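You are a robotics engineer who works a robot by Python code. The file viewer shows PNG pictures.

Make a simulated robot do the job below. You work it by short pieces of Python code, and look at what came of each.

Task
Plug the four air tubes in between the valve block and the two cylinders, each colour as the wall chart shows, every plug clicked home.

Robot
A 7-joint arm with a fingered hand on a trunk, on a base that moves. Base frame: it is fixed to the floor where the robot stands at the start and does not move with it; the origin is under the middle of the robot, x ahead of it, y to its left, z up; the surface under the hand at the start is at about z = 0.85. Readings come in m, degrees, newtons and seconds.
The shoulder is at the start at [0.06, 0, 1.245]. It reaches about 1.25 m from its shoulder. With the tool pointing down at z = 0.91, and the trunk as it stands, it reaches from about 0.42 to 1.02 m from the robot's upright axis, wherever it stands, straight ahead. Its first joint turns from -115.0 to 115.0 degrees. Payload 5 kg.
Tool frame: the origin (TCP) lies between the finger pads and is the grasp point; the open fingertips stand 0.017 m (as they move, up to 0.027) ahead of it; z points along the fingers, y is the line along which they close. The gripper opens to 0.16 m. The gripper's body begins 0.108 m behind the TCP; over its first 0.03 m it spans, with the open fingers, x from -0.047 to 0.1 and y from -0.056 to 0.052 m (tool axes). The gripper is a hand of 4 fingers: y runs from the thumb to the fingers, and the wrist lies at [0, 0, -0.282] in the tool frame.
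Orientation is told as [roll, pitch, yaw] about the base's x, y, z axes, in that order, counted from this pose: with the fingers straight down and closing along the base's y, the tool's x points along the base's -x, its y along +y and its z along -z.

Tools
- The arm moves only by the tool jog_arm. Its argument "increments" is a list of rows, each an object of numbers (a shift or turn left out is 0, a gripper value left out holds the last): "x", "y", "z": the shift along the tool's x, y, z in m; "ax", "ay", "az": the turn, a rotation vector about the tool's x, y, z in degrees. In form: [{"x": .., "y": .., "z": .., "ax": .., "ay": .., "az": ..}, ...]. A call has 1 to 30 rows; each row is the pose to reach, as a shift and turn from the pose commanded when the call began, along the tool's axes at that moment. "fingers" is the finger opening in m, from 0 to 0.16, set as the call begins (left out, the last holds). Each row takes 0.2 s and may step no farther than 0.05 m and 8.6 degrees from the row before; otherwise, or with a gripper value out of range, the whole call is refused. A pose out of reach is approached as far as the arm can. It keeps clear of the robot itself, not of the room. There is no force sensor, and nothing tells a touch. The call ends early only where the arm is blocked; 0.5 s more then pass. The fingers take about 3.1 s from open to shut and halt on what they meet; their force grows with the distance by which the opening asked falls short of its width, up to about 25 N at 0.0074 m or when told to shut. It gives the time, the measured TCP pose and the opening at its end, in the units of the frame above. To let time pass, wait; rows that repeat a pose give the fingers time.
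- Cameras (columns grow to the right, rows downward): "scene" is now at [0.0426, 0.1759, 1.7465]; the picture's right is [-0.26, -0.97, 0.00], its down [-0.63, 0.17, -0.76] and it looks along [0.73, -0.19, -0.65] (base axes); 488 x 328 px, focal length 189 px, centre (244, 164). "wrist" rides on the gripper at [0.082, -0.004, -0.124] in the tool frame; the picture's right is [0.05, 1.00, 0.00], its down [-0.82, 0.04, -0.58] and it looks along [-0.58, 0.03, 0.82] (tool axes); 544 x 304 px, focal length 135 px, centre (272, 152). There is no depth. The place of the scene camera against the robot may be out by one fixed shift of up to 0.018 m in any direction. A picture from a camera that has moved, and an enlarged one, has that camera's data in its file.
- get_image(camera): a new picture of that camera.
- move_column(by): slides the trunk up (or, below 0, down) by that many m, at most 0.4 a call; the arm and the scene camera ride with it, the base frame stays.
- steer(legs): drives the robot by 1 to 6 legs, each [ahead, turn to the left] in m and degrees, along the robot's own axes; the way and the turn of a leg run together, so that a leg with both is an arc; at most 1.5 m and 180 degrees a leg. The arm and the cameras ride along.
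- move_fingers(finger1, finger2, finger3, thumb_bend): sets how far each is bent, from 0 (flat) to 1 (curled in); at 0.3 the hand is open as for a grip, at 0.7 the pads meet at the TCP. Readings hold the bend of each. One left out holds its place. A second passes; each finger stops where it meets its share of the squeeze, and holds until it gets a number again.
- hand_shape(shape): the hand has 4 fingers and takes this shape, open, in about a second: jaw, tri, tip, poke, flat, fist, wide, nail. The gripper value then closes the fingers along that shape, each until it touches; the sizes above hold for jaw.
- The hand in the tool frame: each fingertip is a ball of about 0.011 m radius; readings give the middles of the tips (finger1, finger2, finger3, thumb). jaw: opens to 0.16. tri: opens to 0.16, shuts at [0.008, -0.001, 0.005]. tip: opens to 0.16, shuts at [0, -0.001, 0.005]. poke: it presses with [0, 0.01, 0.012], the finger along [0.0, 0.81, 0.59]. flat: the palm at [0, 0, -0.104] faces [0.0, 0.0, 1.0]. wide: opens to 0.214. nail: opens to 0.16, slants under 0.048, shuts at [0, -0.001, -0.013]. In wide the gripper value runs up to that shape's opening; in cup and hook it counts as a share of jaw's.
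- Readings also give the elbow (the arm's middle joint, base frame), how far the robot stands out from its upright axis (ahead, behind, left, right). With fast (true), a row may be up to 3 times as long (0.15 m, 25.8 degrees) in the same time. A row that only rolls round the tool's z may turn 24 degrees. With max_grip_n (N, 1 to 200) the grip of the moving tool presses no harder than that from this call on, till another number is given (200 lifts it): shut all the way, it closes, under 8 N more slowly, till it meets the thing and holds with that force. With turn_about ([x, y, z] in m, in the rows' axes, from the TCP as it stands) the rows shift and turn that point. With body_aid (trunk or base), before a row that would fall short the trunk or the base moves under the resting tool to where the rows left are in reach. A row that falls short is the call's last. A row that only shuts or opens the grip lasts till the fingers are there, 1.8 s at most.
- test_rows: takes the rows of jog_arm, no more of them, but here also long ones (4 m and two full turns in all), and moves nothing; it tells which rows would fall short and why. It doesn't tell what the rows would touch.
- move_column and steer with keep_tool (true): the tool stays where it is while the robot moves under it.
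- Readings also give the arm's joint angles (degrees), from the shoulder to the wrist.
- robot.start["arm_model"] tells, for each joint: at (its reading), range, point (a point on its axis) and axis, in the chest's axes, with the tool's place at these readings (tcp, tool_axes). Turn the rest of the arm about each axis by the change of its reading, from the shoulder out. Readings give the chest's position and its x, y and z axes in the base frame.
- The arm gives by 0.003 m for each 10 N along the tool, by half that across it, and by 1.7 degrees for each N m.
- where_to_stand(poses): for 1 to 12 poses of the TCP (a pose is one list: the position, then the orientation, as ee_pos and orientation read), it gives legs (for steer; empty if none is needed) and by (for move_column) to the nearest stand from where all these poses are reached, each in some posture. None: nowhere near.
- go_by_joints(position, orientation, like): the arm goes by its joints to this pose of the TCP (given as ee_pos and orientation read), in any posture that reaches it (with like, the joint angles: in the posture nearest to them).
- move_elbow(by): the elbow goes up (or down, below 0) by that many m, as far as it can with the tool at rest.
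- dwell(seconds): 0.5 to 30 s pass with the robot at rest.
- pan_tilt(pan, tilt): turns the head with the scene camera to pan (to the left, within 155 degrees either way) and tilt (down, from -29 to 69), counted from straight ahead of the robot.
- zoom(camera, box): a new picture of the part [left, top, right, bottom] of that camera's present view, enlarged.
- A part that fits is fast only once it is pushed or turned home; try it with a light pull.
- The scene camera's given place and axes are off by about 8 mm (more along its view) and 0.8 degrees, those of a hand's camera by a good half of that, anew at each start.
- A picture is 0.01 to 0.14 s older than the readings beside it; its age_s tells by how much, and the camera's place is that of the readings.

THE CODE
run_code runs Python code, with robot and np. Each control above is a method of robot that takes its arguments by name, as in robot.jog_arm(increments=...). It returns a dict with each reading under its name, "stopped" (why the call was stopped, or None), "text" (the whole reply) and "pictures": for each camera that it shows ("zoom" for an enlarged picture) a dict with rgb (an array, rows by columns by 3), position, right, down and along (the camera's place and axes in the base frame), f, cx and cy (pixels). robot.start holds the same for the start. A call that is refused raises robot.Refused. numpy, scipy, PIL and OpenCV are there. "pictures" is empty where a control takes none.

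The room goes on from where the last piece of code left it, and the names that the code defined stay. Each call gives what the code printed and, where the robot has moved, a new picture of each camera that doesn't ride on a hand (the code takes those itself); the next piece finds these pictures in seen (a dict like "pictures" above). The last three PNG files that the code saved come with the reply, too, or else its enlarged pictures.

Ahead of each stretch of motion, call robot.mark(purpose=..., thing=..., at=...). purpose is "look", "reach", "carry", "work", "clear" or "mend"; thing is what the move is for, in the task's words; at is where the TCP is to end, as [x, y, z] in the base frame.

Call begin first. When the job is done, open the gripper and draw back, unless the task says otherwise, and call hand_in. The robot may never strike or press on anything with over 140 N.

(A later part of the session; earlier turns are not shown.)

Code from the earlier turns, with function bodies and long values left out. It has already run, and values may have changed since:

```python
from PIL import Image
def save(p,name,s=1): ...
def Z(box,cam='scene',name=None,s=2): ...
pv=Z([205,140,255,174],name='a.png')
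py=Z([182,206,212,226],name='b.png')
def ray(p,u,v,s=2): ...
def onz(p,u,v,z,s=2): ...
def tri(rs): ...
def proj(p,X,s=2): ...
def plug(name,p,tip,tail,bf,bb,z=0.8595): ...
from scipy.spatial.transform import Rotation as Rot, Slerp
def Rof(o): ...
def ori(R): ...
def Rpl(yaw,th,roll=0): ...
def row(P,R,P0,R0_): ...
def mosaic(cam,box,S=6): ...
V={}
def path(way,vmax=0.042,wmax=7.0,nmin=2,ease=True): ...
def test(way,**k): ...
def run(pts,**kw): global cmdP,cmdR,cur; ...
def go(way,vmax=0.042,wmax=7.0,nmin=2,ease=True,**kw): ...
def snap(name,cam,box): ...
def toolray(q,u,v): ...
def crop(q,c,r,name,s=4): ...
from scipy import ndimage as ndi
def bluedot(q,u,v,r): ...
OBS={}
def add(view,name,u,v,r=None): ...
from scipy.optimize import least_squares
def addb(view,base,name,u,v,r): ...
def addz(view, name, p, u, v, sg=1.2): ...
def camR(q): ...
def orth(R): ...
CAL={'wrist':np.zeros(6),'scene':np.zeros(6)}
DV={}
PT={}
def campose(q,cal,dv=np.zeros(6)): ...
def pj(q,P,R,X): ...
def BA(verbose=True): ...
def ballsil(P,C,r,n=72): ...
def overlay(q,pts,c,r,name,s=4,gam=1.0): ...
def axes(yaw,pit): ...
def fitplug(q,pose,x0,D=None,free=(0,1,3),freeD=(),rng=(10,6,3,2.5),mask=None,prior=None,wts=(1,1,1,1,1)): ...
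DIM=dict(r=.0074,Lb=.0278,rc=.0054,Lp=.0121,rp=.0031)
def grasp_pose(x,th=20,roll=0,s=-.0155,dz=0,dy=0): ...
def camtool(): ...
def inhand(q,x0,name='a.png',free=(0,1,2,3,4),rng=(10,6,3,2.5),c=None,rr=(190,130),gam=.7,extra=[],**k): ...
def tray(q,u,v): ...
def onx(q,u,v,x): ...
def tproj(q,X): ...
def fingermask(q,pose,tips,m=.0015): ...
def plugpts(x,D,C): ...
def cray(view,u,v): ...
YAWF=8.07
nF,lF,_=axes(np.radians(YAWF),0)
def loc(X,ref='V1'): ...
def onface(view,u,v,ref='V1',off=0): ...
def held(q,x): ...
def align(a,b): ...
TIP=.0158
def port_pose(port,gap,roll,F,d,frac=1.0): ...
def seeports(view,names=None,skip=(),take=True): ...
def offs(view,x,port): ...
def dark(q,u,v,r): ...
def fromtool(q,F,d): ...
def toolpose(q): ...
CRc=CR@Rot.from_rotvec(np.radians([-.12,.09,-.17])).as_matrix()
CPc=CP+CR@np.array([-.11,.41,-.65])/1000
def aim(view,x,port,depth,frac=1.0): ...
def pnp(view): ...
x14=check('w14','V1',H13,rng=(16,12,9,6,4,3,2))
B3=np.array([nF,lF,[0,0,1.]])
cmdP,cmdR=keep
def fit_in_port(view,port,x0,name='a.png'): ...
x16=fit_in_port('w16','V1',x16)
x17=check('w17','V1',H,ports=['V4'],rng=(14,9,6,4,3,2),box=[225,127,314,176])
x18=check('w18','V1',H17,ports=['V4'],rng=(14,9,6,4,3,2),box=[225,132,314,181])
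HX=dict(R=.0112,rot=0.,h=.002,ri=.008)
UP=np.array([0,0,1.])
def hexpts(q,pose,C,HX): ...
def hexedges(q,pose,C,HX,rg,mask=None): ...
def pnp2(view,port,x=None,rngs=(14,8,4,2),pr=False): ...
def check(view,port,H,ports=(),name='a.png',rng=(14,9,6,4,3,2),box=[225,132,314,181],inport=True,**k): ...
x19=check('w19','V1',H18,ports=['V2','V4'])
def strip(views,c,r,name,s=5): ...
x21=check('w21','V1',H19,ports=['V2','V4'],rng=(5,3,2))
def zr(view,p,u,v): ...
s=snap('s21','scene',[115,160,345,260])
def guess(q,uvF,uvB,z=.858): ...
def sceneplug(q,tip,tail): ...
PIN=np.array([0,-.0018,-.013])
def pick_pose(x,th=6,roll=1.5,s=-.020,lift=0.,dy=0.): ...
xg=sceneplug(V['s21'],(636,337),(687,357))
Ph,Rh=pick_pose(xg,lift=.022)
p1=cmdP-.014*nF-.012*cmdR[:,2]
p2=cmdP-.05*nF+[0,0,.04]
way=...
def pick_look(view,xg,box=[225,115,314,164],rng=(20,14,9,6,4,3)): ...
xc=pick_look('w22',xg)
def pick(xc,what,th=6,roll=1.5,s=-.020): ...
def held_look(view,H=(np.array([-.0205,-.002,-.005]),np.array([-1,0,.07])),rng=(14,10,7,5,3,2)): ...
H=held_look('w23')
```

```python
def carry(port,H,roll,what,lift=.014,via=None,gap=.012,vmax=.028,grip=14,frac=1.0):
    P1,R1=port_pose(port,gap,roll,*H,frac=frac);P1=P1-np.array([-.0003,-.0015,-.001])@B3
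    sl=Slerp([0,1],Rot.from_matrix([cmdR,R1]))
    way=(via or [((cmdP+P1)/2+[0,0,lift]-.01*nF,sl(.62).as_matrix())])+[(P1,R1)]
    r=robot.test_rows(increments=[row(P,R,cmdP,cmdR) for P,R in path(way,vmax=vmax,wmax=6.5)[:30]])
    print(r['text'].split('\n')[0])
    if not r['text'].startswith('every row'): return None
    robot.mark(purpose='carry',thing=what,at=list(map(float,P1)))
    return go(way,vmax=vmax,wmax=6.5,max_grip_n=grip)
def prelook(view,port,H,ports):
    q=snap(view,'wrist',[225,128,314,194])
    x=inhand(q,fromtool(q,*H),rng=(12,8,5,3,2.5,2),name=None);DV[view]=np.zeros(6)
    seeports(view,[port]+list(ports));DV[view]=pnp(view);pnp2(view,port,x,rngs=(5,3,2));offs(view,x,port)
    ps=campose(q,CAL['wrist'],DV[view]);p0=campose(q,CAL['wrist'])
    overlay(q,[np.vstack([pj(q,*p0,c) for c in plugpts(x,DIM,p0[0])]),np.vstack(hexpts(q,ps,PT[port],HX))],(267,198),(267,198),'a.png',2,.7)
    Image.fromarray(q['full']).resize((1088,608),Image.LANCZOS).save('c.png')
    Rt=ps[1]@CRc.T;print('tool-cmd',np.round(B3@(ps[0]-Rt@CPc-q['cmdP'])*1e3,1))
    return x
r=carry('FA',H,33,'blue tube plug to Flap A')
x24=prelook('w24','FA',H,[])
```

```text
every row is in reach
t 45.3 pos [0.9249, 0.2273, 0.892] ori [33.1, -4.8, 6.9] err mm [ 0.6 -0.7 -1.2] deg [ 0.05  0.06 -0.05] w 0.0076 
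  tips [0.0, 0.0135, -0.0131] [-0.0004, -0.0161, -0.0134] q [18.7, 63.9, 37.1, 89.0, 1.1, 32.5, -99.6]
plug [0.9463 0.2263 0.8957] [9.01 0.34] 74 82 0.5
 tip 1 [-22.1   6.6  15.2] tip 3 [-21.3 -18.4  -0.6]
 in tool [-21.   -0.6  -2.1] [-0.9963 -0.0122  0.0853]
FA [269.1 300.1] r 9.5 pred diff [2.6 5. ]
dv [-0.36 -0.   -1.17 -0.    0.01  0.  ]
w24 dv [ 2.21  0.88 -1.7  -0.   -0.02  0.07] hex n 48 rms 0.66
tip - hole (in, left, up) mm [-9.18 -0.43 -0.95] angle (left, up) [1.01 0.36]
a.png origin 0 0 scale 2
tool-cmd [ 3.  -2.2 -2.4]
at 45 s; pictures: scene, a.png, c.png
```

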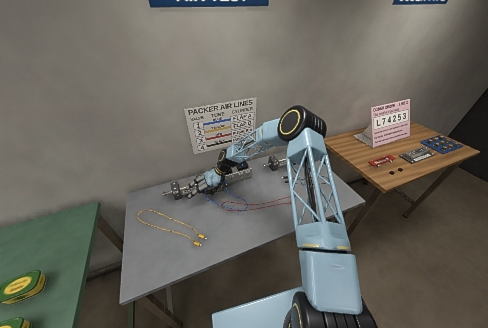

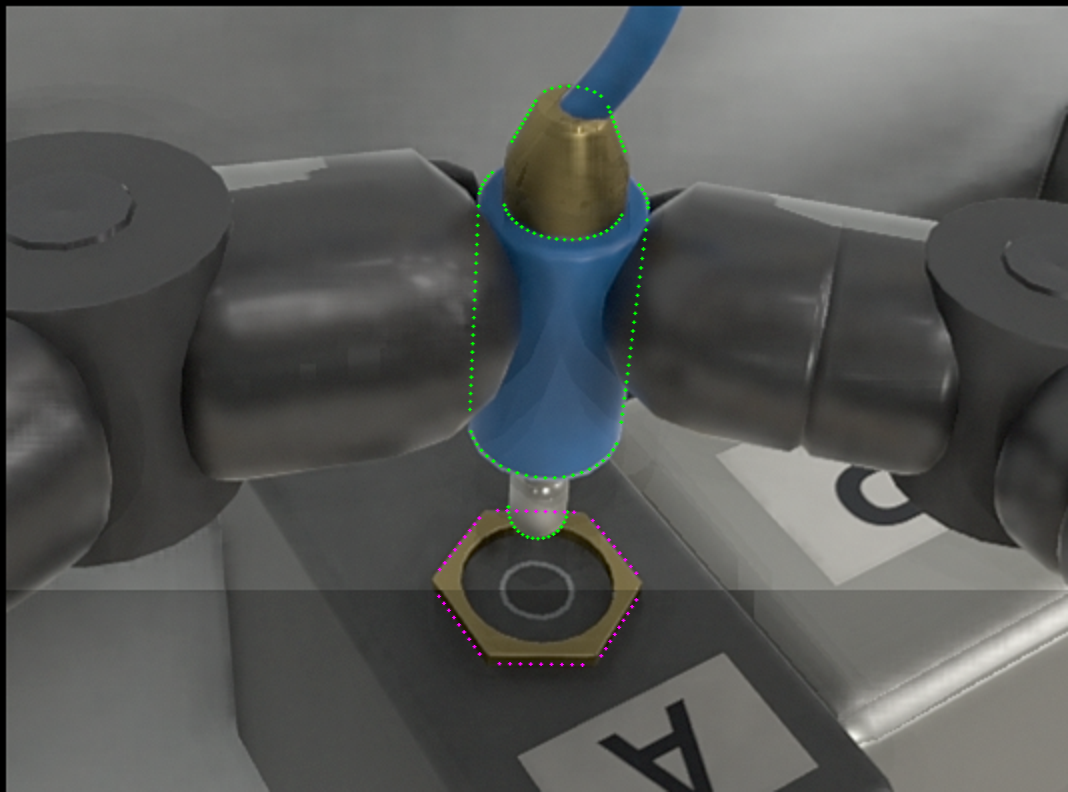

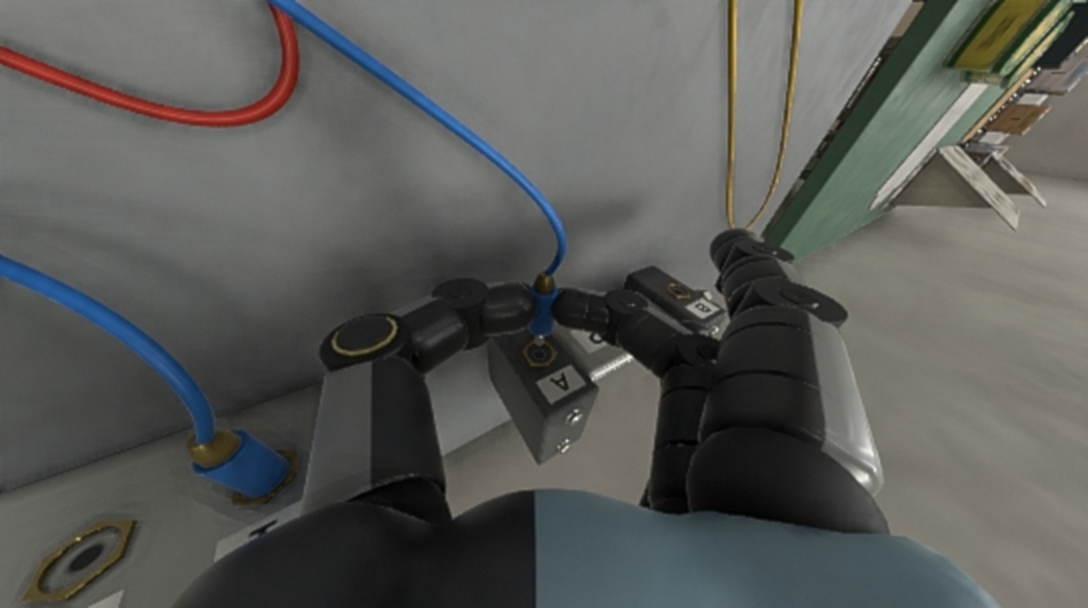

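```python
del OBS[('w24','FA')];DV['w24']=np.zeros(6)
pnp2('w24','FA',x24,rngs=(10,5,3,2));offs('w24',x24,'FA')
seeports('w24',['V2']);pnp2('w24','FA',x24,rngs=(3,2));offs('w24',x24,'FA')
q=V['w24'];ps=campose(q,CAL['wrist'],DV['w24']);print(pj(q,*ps,PT['FA']));Rt=ps[1]@CRc.T;print('tool-cmd',np.round(B3@(ps[0]-Rt@CPc-q['cmdP'])*1e3,1))
overlay(q,[np.vstack(hexpts(q,ps,PT['FA'],HX)),pj(q,*ps,PT['FA'])],(268,290),(80,70),'a.png',6,.7)
```

```text
w24 dv [ 2.23  0.9  -1.7  -0.   -0.02  0.07] hex n 48 rms 0.65
tip - hole (in, left, up) mm [-9.15 -0.41 -0.95] angle (left, up) [1.01 0.36]
V2 [-1090.    908.2] r 37.4 pred diff [ 41.1 -12.6]
w24 dv [ 0.79  0.2  -0.8  -0.05 -0.05 -0.29] hex n 48 rms 0.89
tip - hole (in, left, up) mm [-10.7   -1.13  -0.03] angle (left, up) [0.65 0.38]
[[269.1736 294.9615]]
tool-cmd [ 1.5 -2.7 -1.5]
a.png origin 188 220 scale 6
at 46 s; pictures: a.png
```

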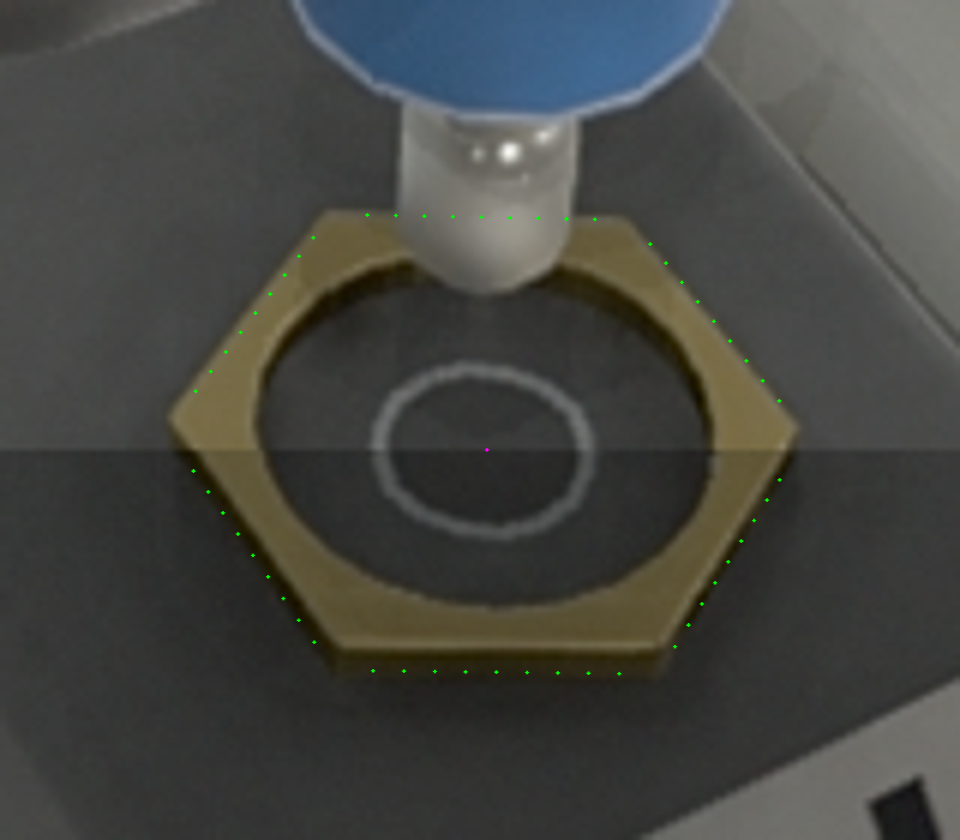

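```python
def hexpts(q,pose,C,HX):
    t=HX['rot']+np.arange(6)*np.pi/3;ring=HX['R']*(np.outer(np.cos(t),lF)+np.outer(np.sin(t),UP));s=np.linspace(.12,.88,9)[:,None]
    return [pj(q,*pose,C+ring[i]+(ring[(i+1)%6]-ring[i])*s-HX['h']*nF) for i in range(6)]
def hexedges(q,pose,C,HX,rg,mask=None):
    a=ndi.gaussian_filter(q['rgb'].astype(float),(.6,.6,0));yl=(a[...,0]+a[...,1])/2-a[...,2]+.35*a[...,0]
    ch=((a[...,0]+a[...,1])/2-a[...,2])/(a.sum(2)/3+15)
    cs=hexpts(q,pose,C,HX);c0=pj(q,*pose,C)[0];N=[]
    for c in cs:
        t=c[-1]-c[0];t/=np.linalg.norm(t);n_=np.array([t[1],-t[0]]);n_*=np.sign(n_@(c[4]-c0));N.append(np.tile(n_,(len(c),1)))
    U=np.vstack(cs);N=np.vstack(N);ts=np.arange(-rg-1,rg+1.01,.25);S=U[:,None]+ts[None,:,None]*N[:,None]
    p,c=[ndi.map_coordinates(im,[S[...,1]-.5,S[...,0]-.5],order=1,mode='nearest') for im in(yl,ch)]
    g=(p[:,:-8]-p[:,8:])*((c[:,:-8]>.22)&(c[:,:-8]<.95));tm=ts[4:-4];j=g.argmax(1);i=np.arange(len(g))
    W=(g[i,j]>4).astype(float)
    if mask is not None: W*=mask(U)
    return U+tm[j][:,None]*N,N,W
for view,port in (('w10','V1'),('w16','V2'),('w11','V1')):
    q=V[view];pose=campose(q,CAL['wrist'],DV[view]);h_=dict(HX)
    for rg in(3,2):
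        E,N,W=hexedges(q,pose,PT[port],h_,rg)
        f=lambda z:((np.vstack(hexpts(q,pose,PT[port],dict(h_,R=z[0],h=z[1])))-E)*N).sum(1)*W
        s=least_squares(f,[h_['R'],h_['h']],x_scale=.001,loss='cauchy');h_.update(R=s.x[0],h=s.x[1])
    print(view,s.x,W.sum(),np.sqrt(np.mean(f(s.x)[W>0]**2)))
def ringfind(q,pose,C,search=.003):
    g=ndi.gaussian_filter(q['rgb'].astype(float).mean(2),.8);t=np.linspace(0,2*np.pi,48,endpoint=False);e=np.outer(np.cos(t),lF)+np.outer(np.sin(t),UP)
    def sc(a,b):
        c=C+a*lF+b*UP;v=[ndi.map_coordinates(g,pj(q,*pose,c+r*e)[:,::-1].T-.5,order=1,mode='nearest') for r in(.0037,.0029)]
        return np.clip(v[0]-v[1],-10,40).mean()
    best=(0,0)
    for st,k in((.0004,int(search/.0004)),(.0001,4),(.00003,3)):
        cand=[(best[0]+i*st,best[1]+j*st) for i in range(-k,k+1) for j in range(-k,k+1)];best=max(cand,key=lambda ab:sc(*ab))
    return pj(q,*pose,C+best[0]*lF+best[1]*UP)[0],sc(*best)
print(ringfind(V['w10'],campose(V['w10'],CAL['wrist']),PT['V1']),OBS[('w10','V1')])
print(ringfind(V['w24'],campose(V['w24'],CAL['wrist']),PT['FA']))
def seeports(view,names,search=.004):
    q=V[view];pose=campose(q,CAL['wrist'],DV.get(view,np.zeros(6)))
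    for n in names:
        uv=pj(q,*pose,PT[n])[0];h,w_=q['rgb'].shape[:2];qq=q
        if not(45<uv[0]<w_-45 and 45<uv[1]<h-45):
            c=(uv-[q['cx'],q['cy']])/6+[272,152]
            x0=np.clip(c[0]-544/12,0,544-544/6);y0=np.clip(c[1]-304/12,0,304-304/6)
            qq=robot.zoom(camera='wrist',box=[float(x0),float(y0),float(x0+544/6),float(y0+304/6)])['pictures']['zoom']
        w2,sc=ringfind(qq,pose,PT[n],search);o=(w2-[qq['cx'],qq['cy']])*q['f']/qq['f']+[q['cx'],q['cy']]
        print(n,np.round(o,1),'score %.1f'%sc,'pred diff',np.round(o-uv,1))
        if sc>6: OBS[(view,n)]=(o[0],o[1],.5 if qq is q else 1.0)
        else: OBS.pop((view,n),None)
DV['w24']=np.zeros(6);seeports('w24',['FA','V2','FB'])
```

```text
w10 [0.0115 0.0015] 54.0 0.3432356696845683
w16 [0.0115 0.0014] 54.0 0.3234183374540822
w11 [0.0115 0.0015] 45.0 0.3725846282681513
(array([258.4937, 330.7919]), np.float64(28.191360119437068)) (np.float64(258.44976131813985), np.float64(330.9757083461657), 0.5)
(array([268.6308, 295.015 ]), np.float64(27.918070494232268))
FA [268.6 295. ] score 27.9 pred diff [ 2.1 -0.1]
V2 [-1088.9   907. ] score 39.0 pred diff [2.1 3.9]
FB [684.3 107.9] score 31.6 pred diff [ 2.3 -1.1]
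at 46 s; pictures: 305_zoom.png, 306_zoom.png
```

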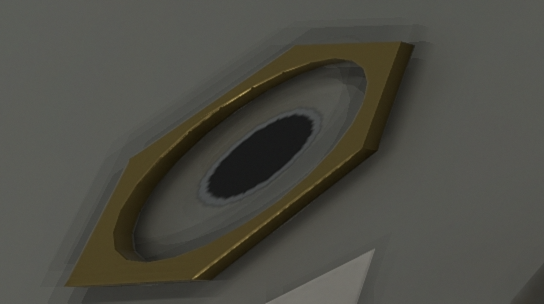

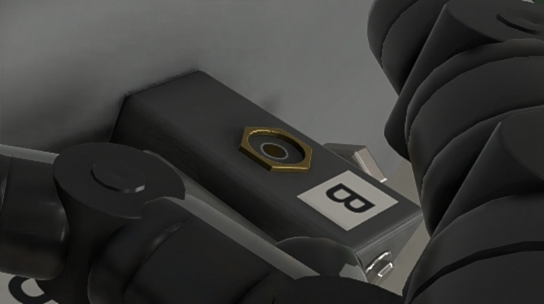

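```python
HX.update(R=.0115,h=.00147)
pnp2('w24','FA',x24,rngs=(4,3,2))
def enter(view,x,port,what,depth=.0115,frac=1.0):
    Pa,Ra=aim(view,x,port,-.004,frac);Pb=Pa+(depth+.004)*nF
    robot.mark(purpose='work',thing=what,at=list(map(float,Pb)))
    pts=path([(Pa,Ra)],vmax=.005,ease=False);pts+=[(Pa+(Pb-Pa)*t,Ra) for t in(.2,.4,.6,.8,1.)]
    return run(pts)
H24=held(V['w24'],x24)
r=enter('w24',x24,'FA','blue tube plug into Flap A')
x25=check('w25','FA',H24,ports=['FB'],box=[225,128,314,177])
```

```text
w24 dv [ 0.4  -0.12 -0.54  0.04 -0.11 -0.12] hex n 48 rms 0.39
tip - hole (in, left, up) mm [-11.12  -1.29   0.27] angle (left, up) [0.82 0.45]
t 47.2 pos [0.9428, 0.2322, 0.8923] ori [33.0, -4.2, 6.4] err mm [-3.7 -0.8 -0.9] deg [-0.05  0.2   0.26] w 0.0076 
  tips [0.0, 0.0135, -0.0131] [-0.0004, -0.0161, -0.0134] q [17.2, 65.0, 36.5, 85.1, 1.1, 34.9, -98.2]
plug [0.9671 0.2325 0.8925] [7.   0.49] 71 74 0.32
 tip 1 [-22.9   5.6  16.8] tip 3 [-21.8 -19.4   1. ]
 in tool [-21.8  -0.8  -0.6] [-0.9977 -0.023   0.0632]
FB [710.6  51. ] score 28.3 pred diff [-3.8 -1.3]
w25 dv [-0.15 -0.94  1.14  0.06  0.01  0.05] hex n 31 rms 0.17
plug [0.9669 0.2324 0.8926] [7.15 0.32] 72 75 0.3
 tip 1 [-22.7   5.7  16.6] tip 3 [-21.7 -19.3   0.8]
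 in tool [-21.6  -0.8  -0.8] [-0.9975 -0.0225  0.0672]
a.png origin 86 25 scale 3
tip - hole (in, left, up) mm [ 9.5   0.79 -1.28] angle (left, up) [-0.86  0.31]
tool-cmd [-1.6 -2.5 -1.3]
at 47 s; pictures: scene, a.png
```

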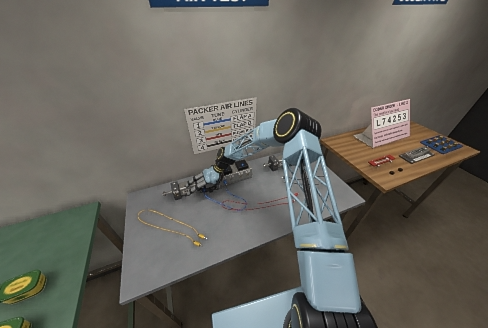

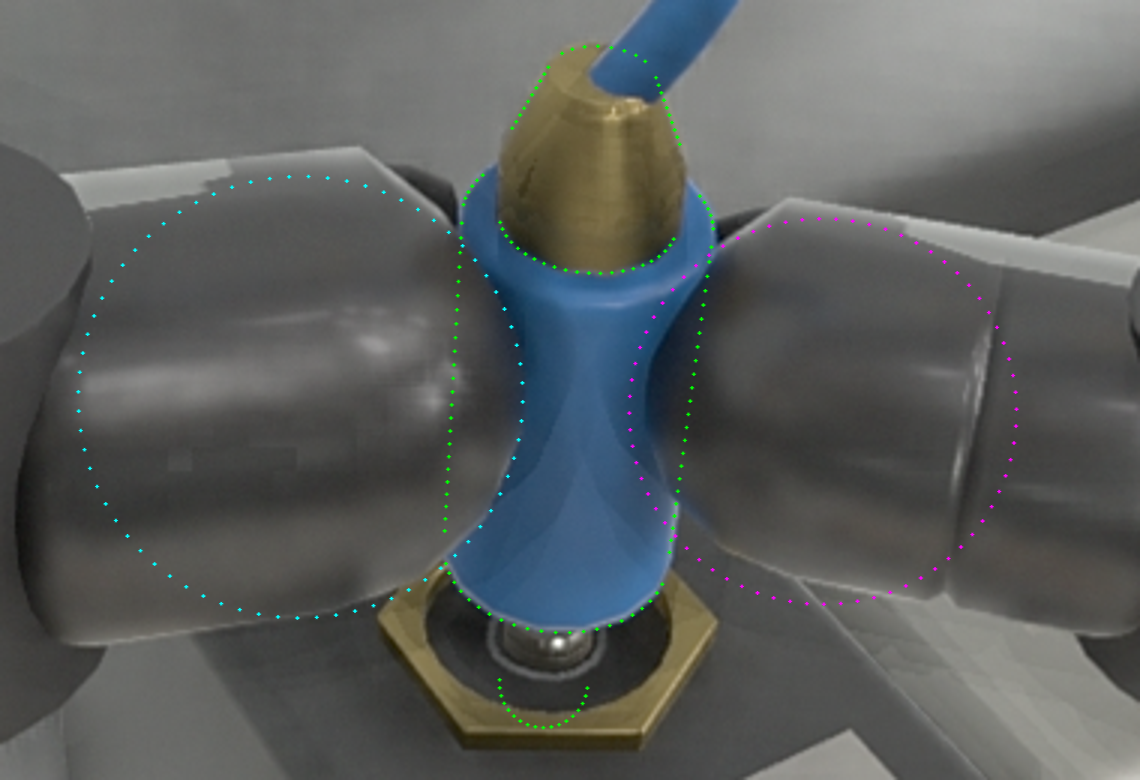

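```python
H25=held(V['w25'],x25)
pts=[(cmdP,cmdR)]+[(cmdP+(.005*nF+[0,0,.0005])*t,cmdR) for t in(.35,.7,1)]
r=run(pts,fingers=0.0,max_grip_n=25)
x26=check('w26','FA',H25,ports=['FB'],box=[225,126,314,175])
```

```text
t 48.3 pos [0.9484, 0.233, 0.892] ori [33.0, -4.2, 6.4] err mm [-3.  -0.7 -1.7] deg [-0.05  0.2   0.26] w 0.0059 
  tips [-0.0004, 0.0128, -0.0124] [-0.0004, -0.0161, -0.0134] q [16.9, 65.3, 36.5, 84.3, 1.1, 35.4, -98.2]
plug [0.9706 0.2323 0.8938] [7.1  1.12] 71 73 0.33
 tip 1 [-22.    5.3  16. ] tip 3 [-21.6 -19.5   1.1]
 in tool [-21.6  -0.7  -0.6] [-0.9984 -0.0165  0.0541]
FB [716.8  51.8] score 29.6 pred diff [-0.5  0.5]
w26 dv [-0.29 -0.33 -0.14  0.06  0.01  0.  ] hex n 25 rms 0.22
plug [0.9702 0.232  0.8941] [7.31 0.82] 72 73 0.35
 tip 1 [-21.6   5.6  15.6] tip 3 [-21.2 -19.2   0.7]
 in tool [-21.2  -0.7  -1.1] [-0.998  -0.0162  0.0605]
a.png origin 86 35 scale 3
tip - hole (in, left, up) mm [12.61  0.57 -0.88] angle (left, up) [-0.76  0.81]
tool-cmd [-3.1 -2.7 -1.8]
at 48 s; pictures: scene, a.png
```

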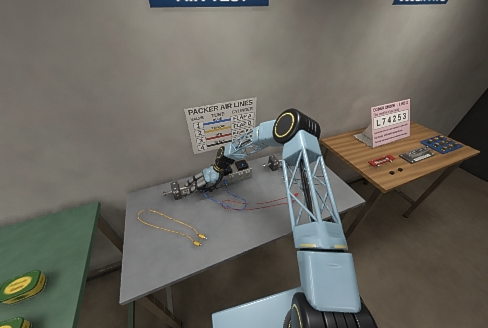

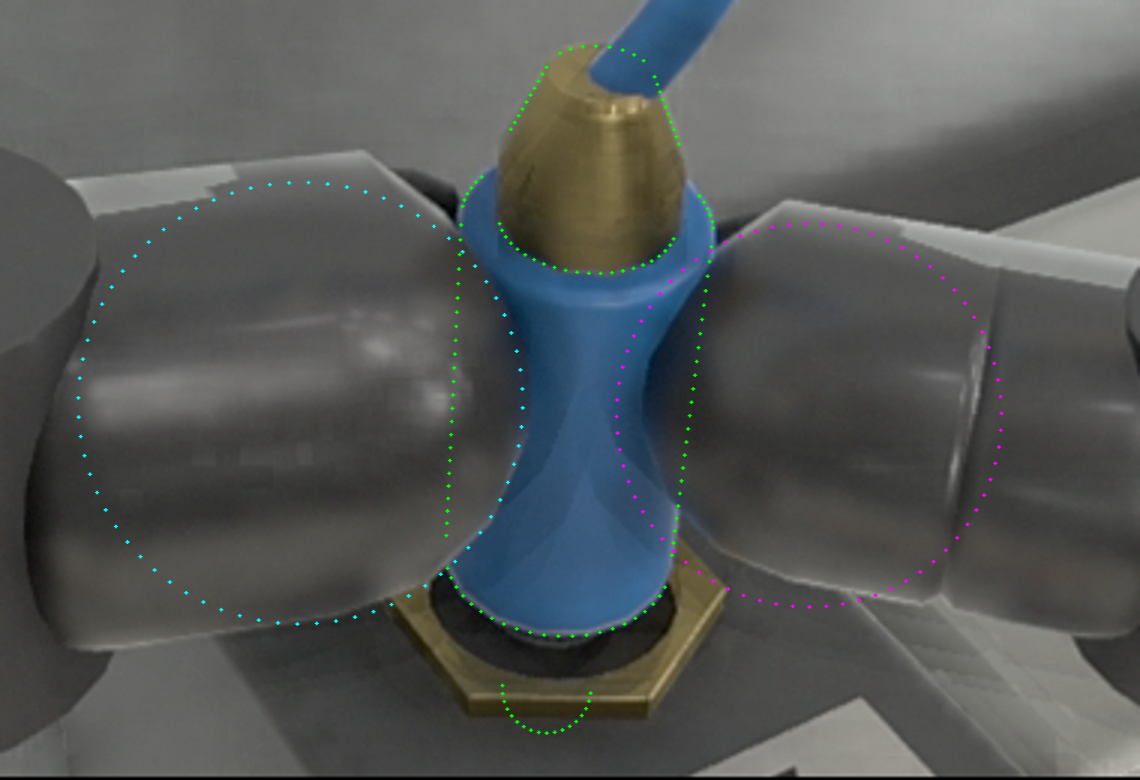

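```python
H26=held(V['w26'],x26)
r=run([(cmdP+(.0048*nF+[0,0,.0003])*t,cmdR) for t in(.4,.75,1,1)])
x27=check('w27','FA',H26,ports=['FB'],box=[225,124,314,173],rng=(9,6,4,3,2))
```

```text
t 49.1 pos [0.9488, 0.2346, 0.8918] ori [33.1, -4.0, 6.1] err mm [-7.4  0.2 -2.2] deg [ 0.02  0.41 -0.03] w 0.0058 
  tips [-0.0004, 0.0128, -0.0124] [-0.0004, -0.0161, -0.0134] q [16.3, 65.3, 35.6, 83.7, 2.3, 35.7, -98.9]
plug [0.9709 0.2324 0.8935] [6.49 1.03] 73 75 0.35
 tip 1 [-21.4   5.5  15.8] tip 3 [-20.7 -19.2   0.8]
 in tool [-20.9  -0.9  -1.2] [-0.9986 -0.0249  0.0473]
FB [719.2  57.6] score 28.7 pred diff [ 0.5 -3.9]
w27 dv [ 0.75 -0.29  0.41  0.03  0.   -0.03] hex n 22 rms 0.13
plug [0.9707 0.2323 0.8936] [6.54 0.93] 73 75 0.34
 tip 1 [-21.2   5.6  15.6] tip 3 [-20.6 -19.1   0.7]
 in tool [-20.8  -1.   -1.4] [-0.9985 -0.0251  0.0492]
a.png origin 86 46 scale 3
tip - hole (in, left, up) mm [14.24  0.44 -0.82] angle (left, up) [-1.56  0.93]
tool-cmd [-5.8 -2.3 -2.1]
at 49 s; pictures: scene, a.png
```

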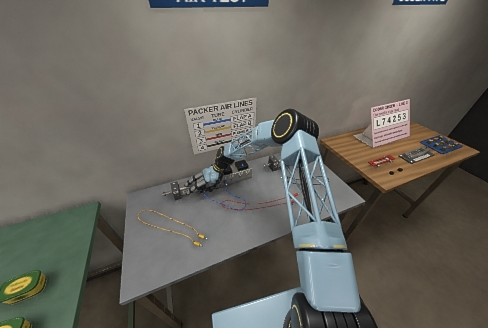

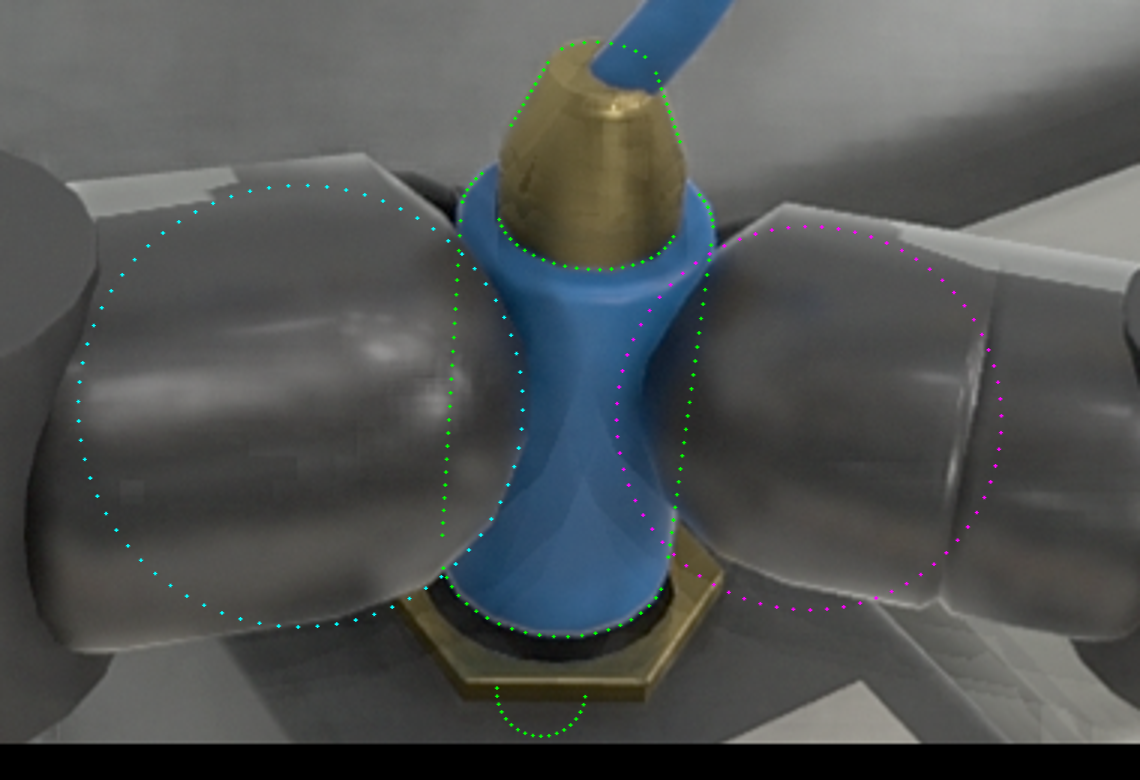

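```python
def depth(view,x,port):
    q=V[view];P,R=campose(q,CAL['wrist']);P2,R2=campose(q,CAL['wrist'],DV[view]);F=P2+R2@(R.T@(x[:3]-P));d=R2@R.T@axes(x[3],x[4])[0]
    v=F-P2;v/=np.linalg.norm(v);m=F+.004*d-PT[port];pr_=lambda a:a-(a@nF)*nF
    t=-(pr_(m)@pr_(v))/(pr_(v)@pr_(v));return ((F+t*v+TIP*d-PT[port])@nF)*1e3
for v,x,p in (('w14',x14,'V1'),('w16',x16,'V1'),('w17',x17,'V1'),('w18',x18,'V1'),('w19',x19,'V1'),('w21',x21,'V1'),('w25',x25,'FA'),('w26',x26,'FA'),('w27',x27,'FA')): print(v,round(depth(v,x,p),2),end='; ')
H27=held(V['w27'],x27)
r=run([(cmdP+.0025*nF*t,cmdR) for t in(.6,1,1)])
x28=check('w28','FA',H27,ports=['FB'],box=[225,124,314,173],rng=(6,4,3,2));print('depth',depth('w28',x28,'FA'))
```

```text
w14 8.63; w16 10.31; w17 11.39; w18 12.62; w19 12.5; w21 14.37; w25 7.87; w26 11.36; w27 13.0; t 49.9 pos [0.9528, 0.2334, 0.8922] ori [33.1, -4.1, 6.1] err mm [-5.9 -1.4 -1.8] deg [ 0.03  0.31 -0.03] w 0.0057 
  tips [-0.0004, 0.0128, -0.0124] [-0.0004, -0.0161, -0.0134] q [16.1, 65.5, 35.6, 83.0, 2.2, 36.0, -98.9]
plug [0.976  0.2319 0.8948] [3.3  1.65] 63 76 0.46
 tip 1 [-20.9   6.5  15.3] tip 3 [-19.  -18.2   0.3]
 in tool [-20.3  -2.3  -3. ] [-0.9977 -0.0667  0.0094]
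FB [725.5  45.4] score 26.1 pred diff [1.6 1.7]
w28 dv [-0.54 -0.93 -0.73  0.1   0.01 -0.01] hex n 8 rms 0.69
plug [0.9756 0.2327 0.8958] [5.29 2.72] 67 75 0.51
 tip 1 [-20.1   6.4  14.6] tip 3 [-19.3 -18.3  -0.3]
 in tool [-20.   -1.1  -3.4] [-0.9995 -0.0275  0.0127]
a.png origin 85 47 scale 3
tip - hole (in, left, up) mm [17.68 -0.71  0.7 ] angle (left, up) [-2.79  2.71]
tool-cmd [-4.  -1.9 -2.6]
depth 17.866561994872388
at 50 s; pictures: scene, a.png
```

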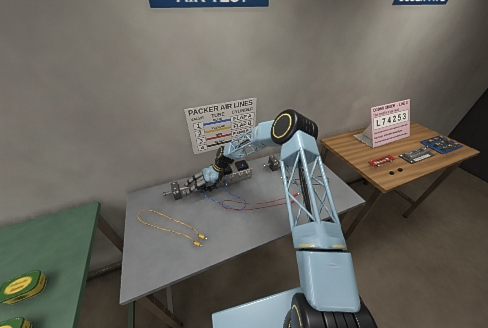

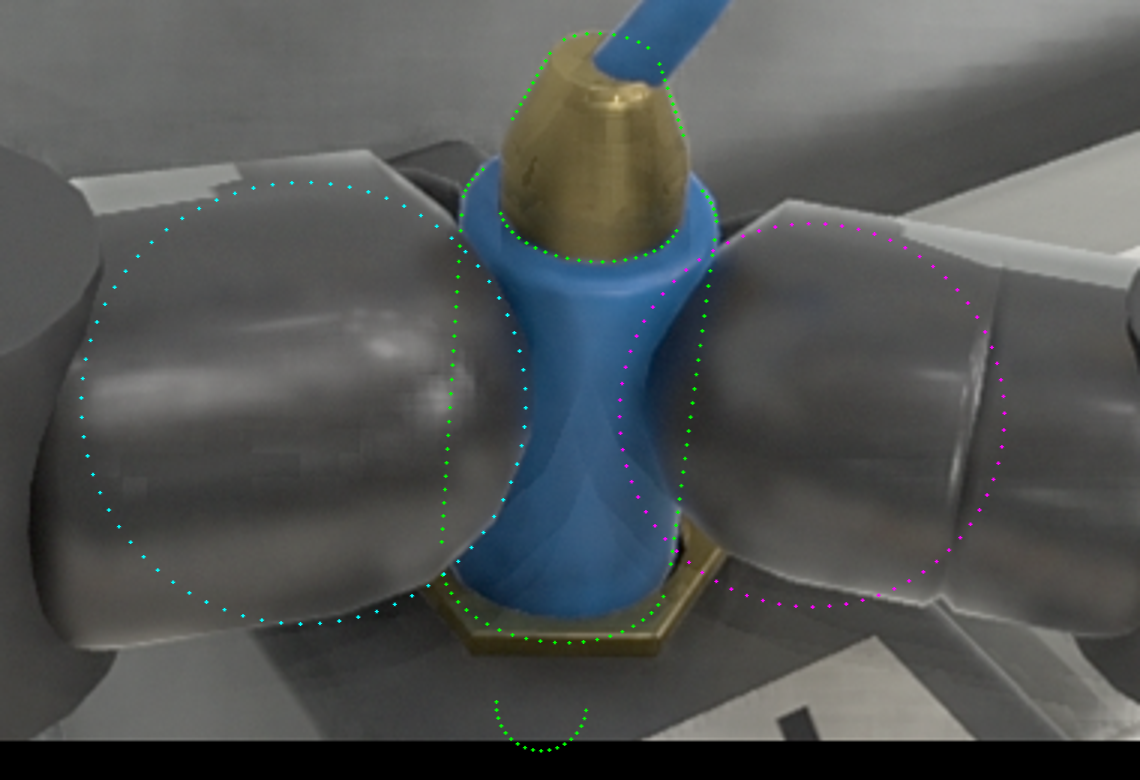

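```python
robot.mark(purpose='work',thing='light pull on blue plug in Flap A',at=list(map(float,cmdP-.006*nF)))
r=go([(cmdP-.0062*nF,cmdR)],vmax=.003)
x29=check('w29','FA',H27,ports=['FB','V2'],box=[225,124,314,173],rng=(4,3,2),wts=(1,1,0,1,0,.7,.7,.7,.7,.7));print('depth',depth('w29',x29,'FA'))
def side(view,port,name,half=(45,25)):
    q=V[view];pose=campose(q,CAL['wrist'],DV.get(view,np.zeros(6)));c=(pj(q,*pose,PT[port]-.01*nF)[0]-[q['cx'],q['cy']])/6+[272,152]
    x0=np.clip(c[0]-544/12,0,544-544/6);y0=np.clip(c[1]-304/12,0,304-304/6)
    qq=robot.zoom(camera='wrist',box=[float(x0),float(y0),float(x0+544/6),float(y0+304/6)])['pictures']['zoom']
    x=np.r_[PT[port]-.0008*nF,np.radians(YAWF),0]
    overlay(qq,[np.vstack([pj(qq,*pose,c) for c in plugpts(x,DIM,pose[0])]),np.vstack(hexpts(qq,pose,PT[port],HX))],(272,152),(272,152),name,2,.7);return qq
qq=side('w29','V1','b.png')
```

```text
t 50.6 pos [0.9525, 0.2333, 0.8925] ori [32.9, -4.3, 6.0] err mm [-0.  -0.6 -1.5] deg [-0.14  0.09 -0.15] w 0.005 
  tips [-0.0004, 0.0128, -0.0124] [-0.0002, -0.0166, -0.0132] q [16.3, 65.3, 35.7, 83.5, 2.2, 35.5, -98.9]
plug [0.9764 0.2341 0.8924] [ 8.21 -0.86] 58 58 0.35
 tip 1 [-21.8   5.2  16.4] tip 3 [-21.6 -19.9   1.1]
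 in tool [-20.8  -0.8   0.6] [-0.9951 -0.017   0.0969]
FB [725.2  44.5] score 27.2 pred diff [-3.   2.4]
V2 [-1410.7   900.7] score 12.9 pred diff [32.7 -5.5]
w29 dv [-1.29 -0.7   0.42  0.03  0.   -0.01] hex n 17 rms 0.25
plug [0.9763 0.2341 0.8925] [ 8.42 -0.75] 72 75 0.34
 tip 1 [-21.7   5.2  16.3] tip 3 [-21.6 -19.9   1. ]
 in tool [-20.8  -0.7   0.5] [-0.9952 -0.0129  0.0973]
a.png origin 86 42 scale 3
tip - hole (in, left, up) mm [17.95  1.86 -2.33] angle (left, up) [ 0.34 -0.75]
tool-cmd [ 1.5 -2.5 -1.8]
depth 15.209584476255454
b.png origin 0 0 scale 2
at 51 s; pictures: scene, a.png, b.png
```

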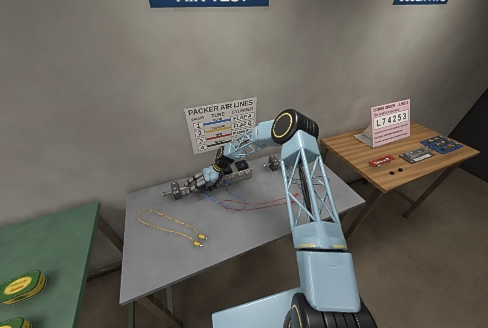

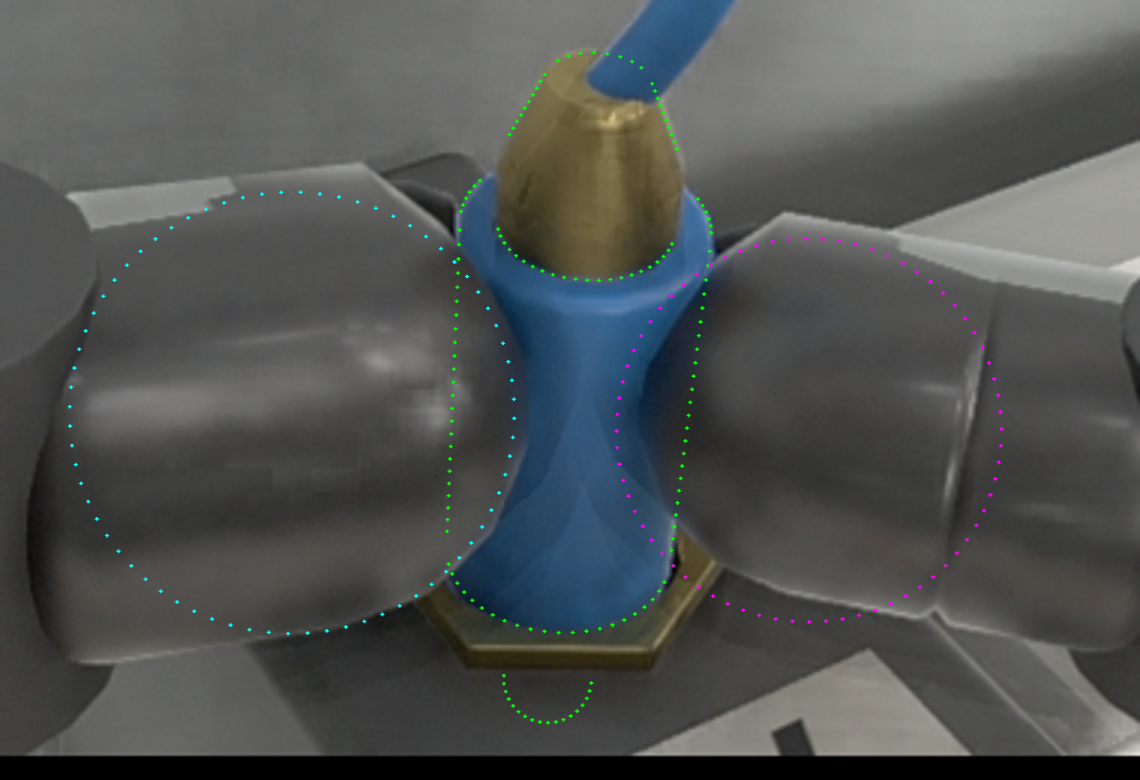

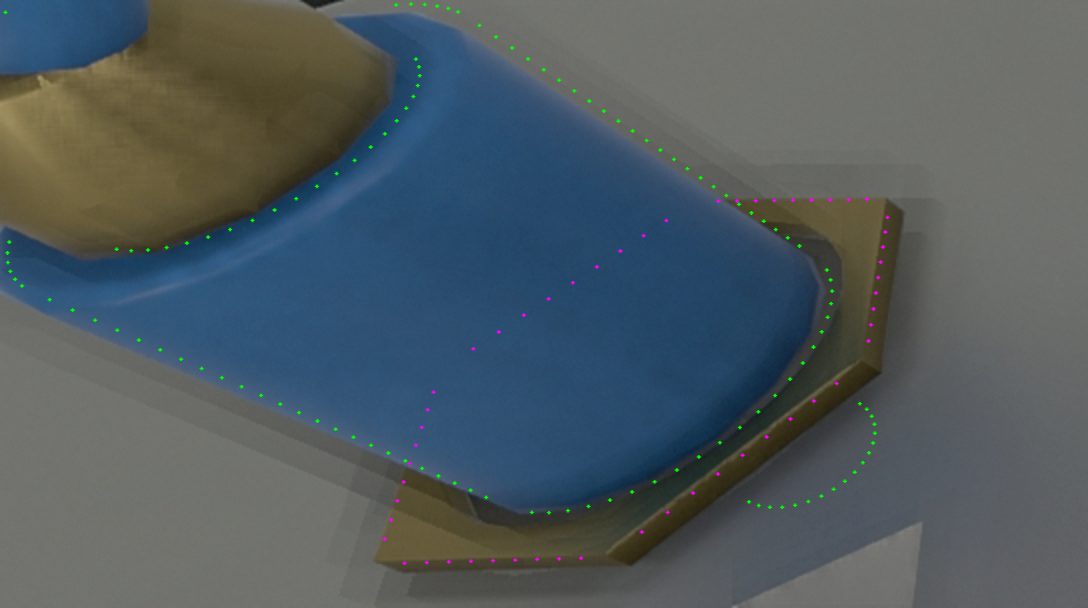

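```python
s=snap('s29','scene',[125,195,225,260]);save(s,'b.png',2)
def zg(p,tip,tail):  # from the start zooms
    a=zr('s0',p,*tip);b=zr('s0',p,*tail);T=a[0]+a[1]*(.858-a[0][2])/a[1][2];L=b[0]+b[1]*(.858-b[0][2])/b[1][2];d=T-L;y=np.arctan2(d[1],d[0]);return np.r_[T-TIP*axes(y,0)[0],y,0]
xyN=zg(py,(594,530),(318,430));xyF=zg(py,(724,335),(455,238));print(xyN,xyF,np.degrees(xyN[3]))
def yawmix(Ra,Rb,t): return Slerp([0,1],Rot.from_matrix([Ra,Rb]))(t).as_matrix()
def release(what,unload=.0014):
    robot.mark(purpose='clear',thing=what,at=list(map(float,cmdP-.014*nF-.014*cmdR[:,2])))
    p=cmdP+unload*nF
    return run([(p,cmdR),(p,cmdR)],fingers=0.0225)
Ph,Rh=pick_pose(xyN,lift=.024)
p1=cmdP-.010*nF-.018*cmdR[:,2];p2=cmdP-.05*nF+[0,0,.055]
way=[(p1,cmdR),(p2,yawmix(cmdR,Rh,.10)),((p2+Ph)/2+[0,0,.035],yawmix(cmdR,Rh,.55)),(Ph+[.005,0,.025],yawmix(cmdR,Rh,.95)),(Ph,Rh)]
t=test(way,vmax=.03,wmax=8)
```

```text
[ 0.6435  0.2794  0.858  -2.1841  0.    ] [ 0.6756  0.2551  0.858  -2.1935  0.    ] -125.13902199663696
19 rows every row is in reach
fingertips at the last pose, as now bent (base frame): [[0.75, 0.263, 0.869], [0.667, 0.286, 0.886], [0.716, 0.213, 0.876], [0.643, 0.303, 0.887]]
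at 51 s; pictures: scene, b.png
```

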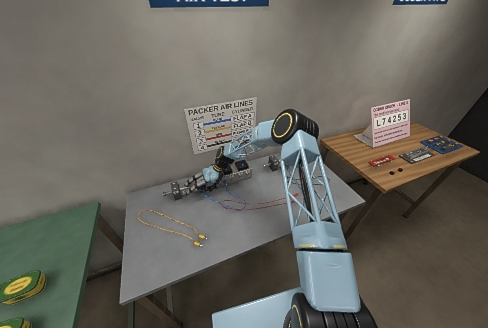

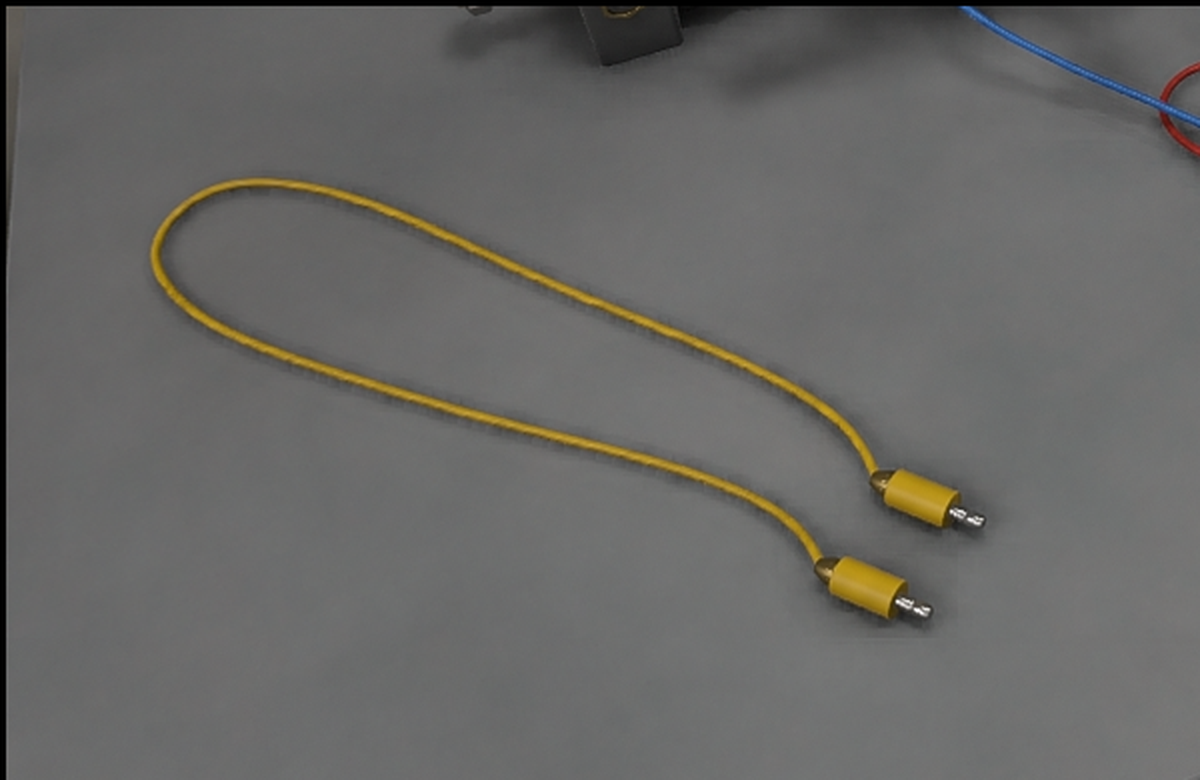

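```python
release('blue tube plug in Flap A')
robot.mark(purpose='reach',thing='yellow tube plug',at=list(map(float,Ph)))
r=go(way,vmax=.03,wmax=8,max_grip_n=4)
q=snap('w30','wrist',[235,112,324,161]);save(q,'b.png',2)
pose=campose(q,CAL['wrist'])
x,D,info=fitplug(q,pose,xyN,rng=(20,14,9,6),mask=fingermask(q,pose,q['tips']))
x,D,info=fitplug(q,pose,x,freeD=('r','Lb','rc','Lp','rp','Lc','rt','Lk'),rng=(8,5,3,2),mask=fingermask(q,pose,q['tips']))
print(x[:3],np.degrees(x[3:]),{k:round(float(v)*1000,2) for k,v in D.items()},info['n'],info['tot'],round(info['rms'],2))
overlay(q,[np.vstack(info['curves'])],(220,150),(190,140),'a.png',3,.7)
s=snap('s30','scene',[170,155,300,235]);save(s,'c.png',1.5)
```

```text
t 51.5 pos [0.9532, 0.2325, 0.8933] ori [32.9, -4.3, 6.0] err mm [-0.7 -1.6 -0.7] deg [-0.14  0.09 -0.15] w 0.0098 
  tips [-0.0003, 0.0151, -0.0122] [-0.0001, -0.0193, -0.0131] q [16.3, 65.3, 35.7, 83.4, 2.2, 35.7, -99.0]
t 55.8 pos [0.6547, 0.2921, 0.8737] ori [1.6, -6.2, -125.4] err mm [-1.2 -1.3 -1.2] deg [-0.22  0.04 -0.09] w 0.0231 
  tips [0.0003, 0.0224, -0.0123] [0.0001, -0.0246, -0.0124] q [-54.0, 47.2, -24.4, 116.3, 31.2, 28.2, 42.6]
[0.6412 0.2804 0.858 ] [-126.5953    0.    ] {'r': 7.47, 'Lb': 26.73, 'rc': 4.95, 'Lp': 14.0, 'rp': 2.04, 'Lc': 10.77, 'rt': 3.21, 'Lk': 6.38, 'rb': 6.9} 140 149 0.38
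a.png origin 30 10 scale 3
at 56 s; pictures: scene, b.png, a.png, c.png
```

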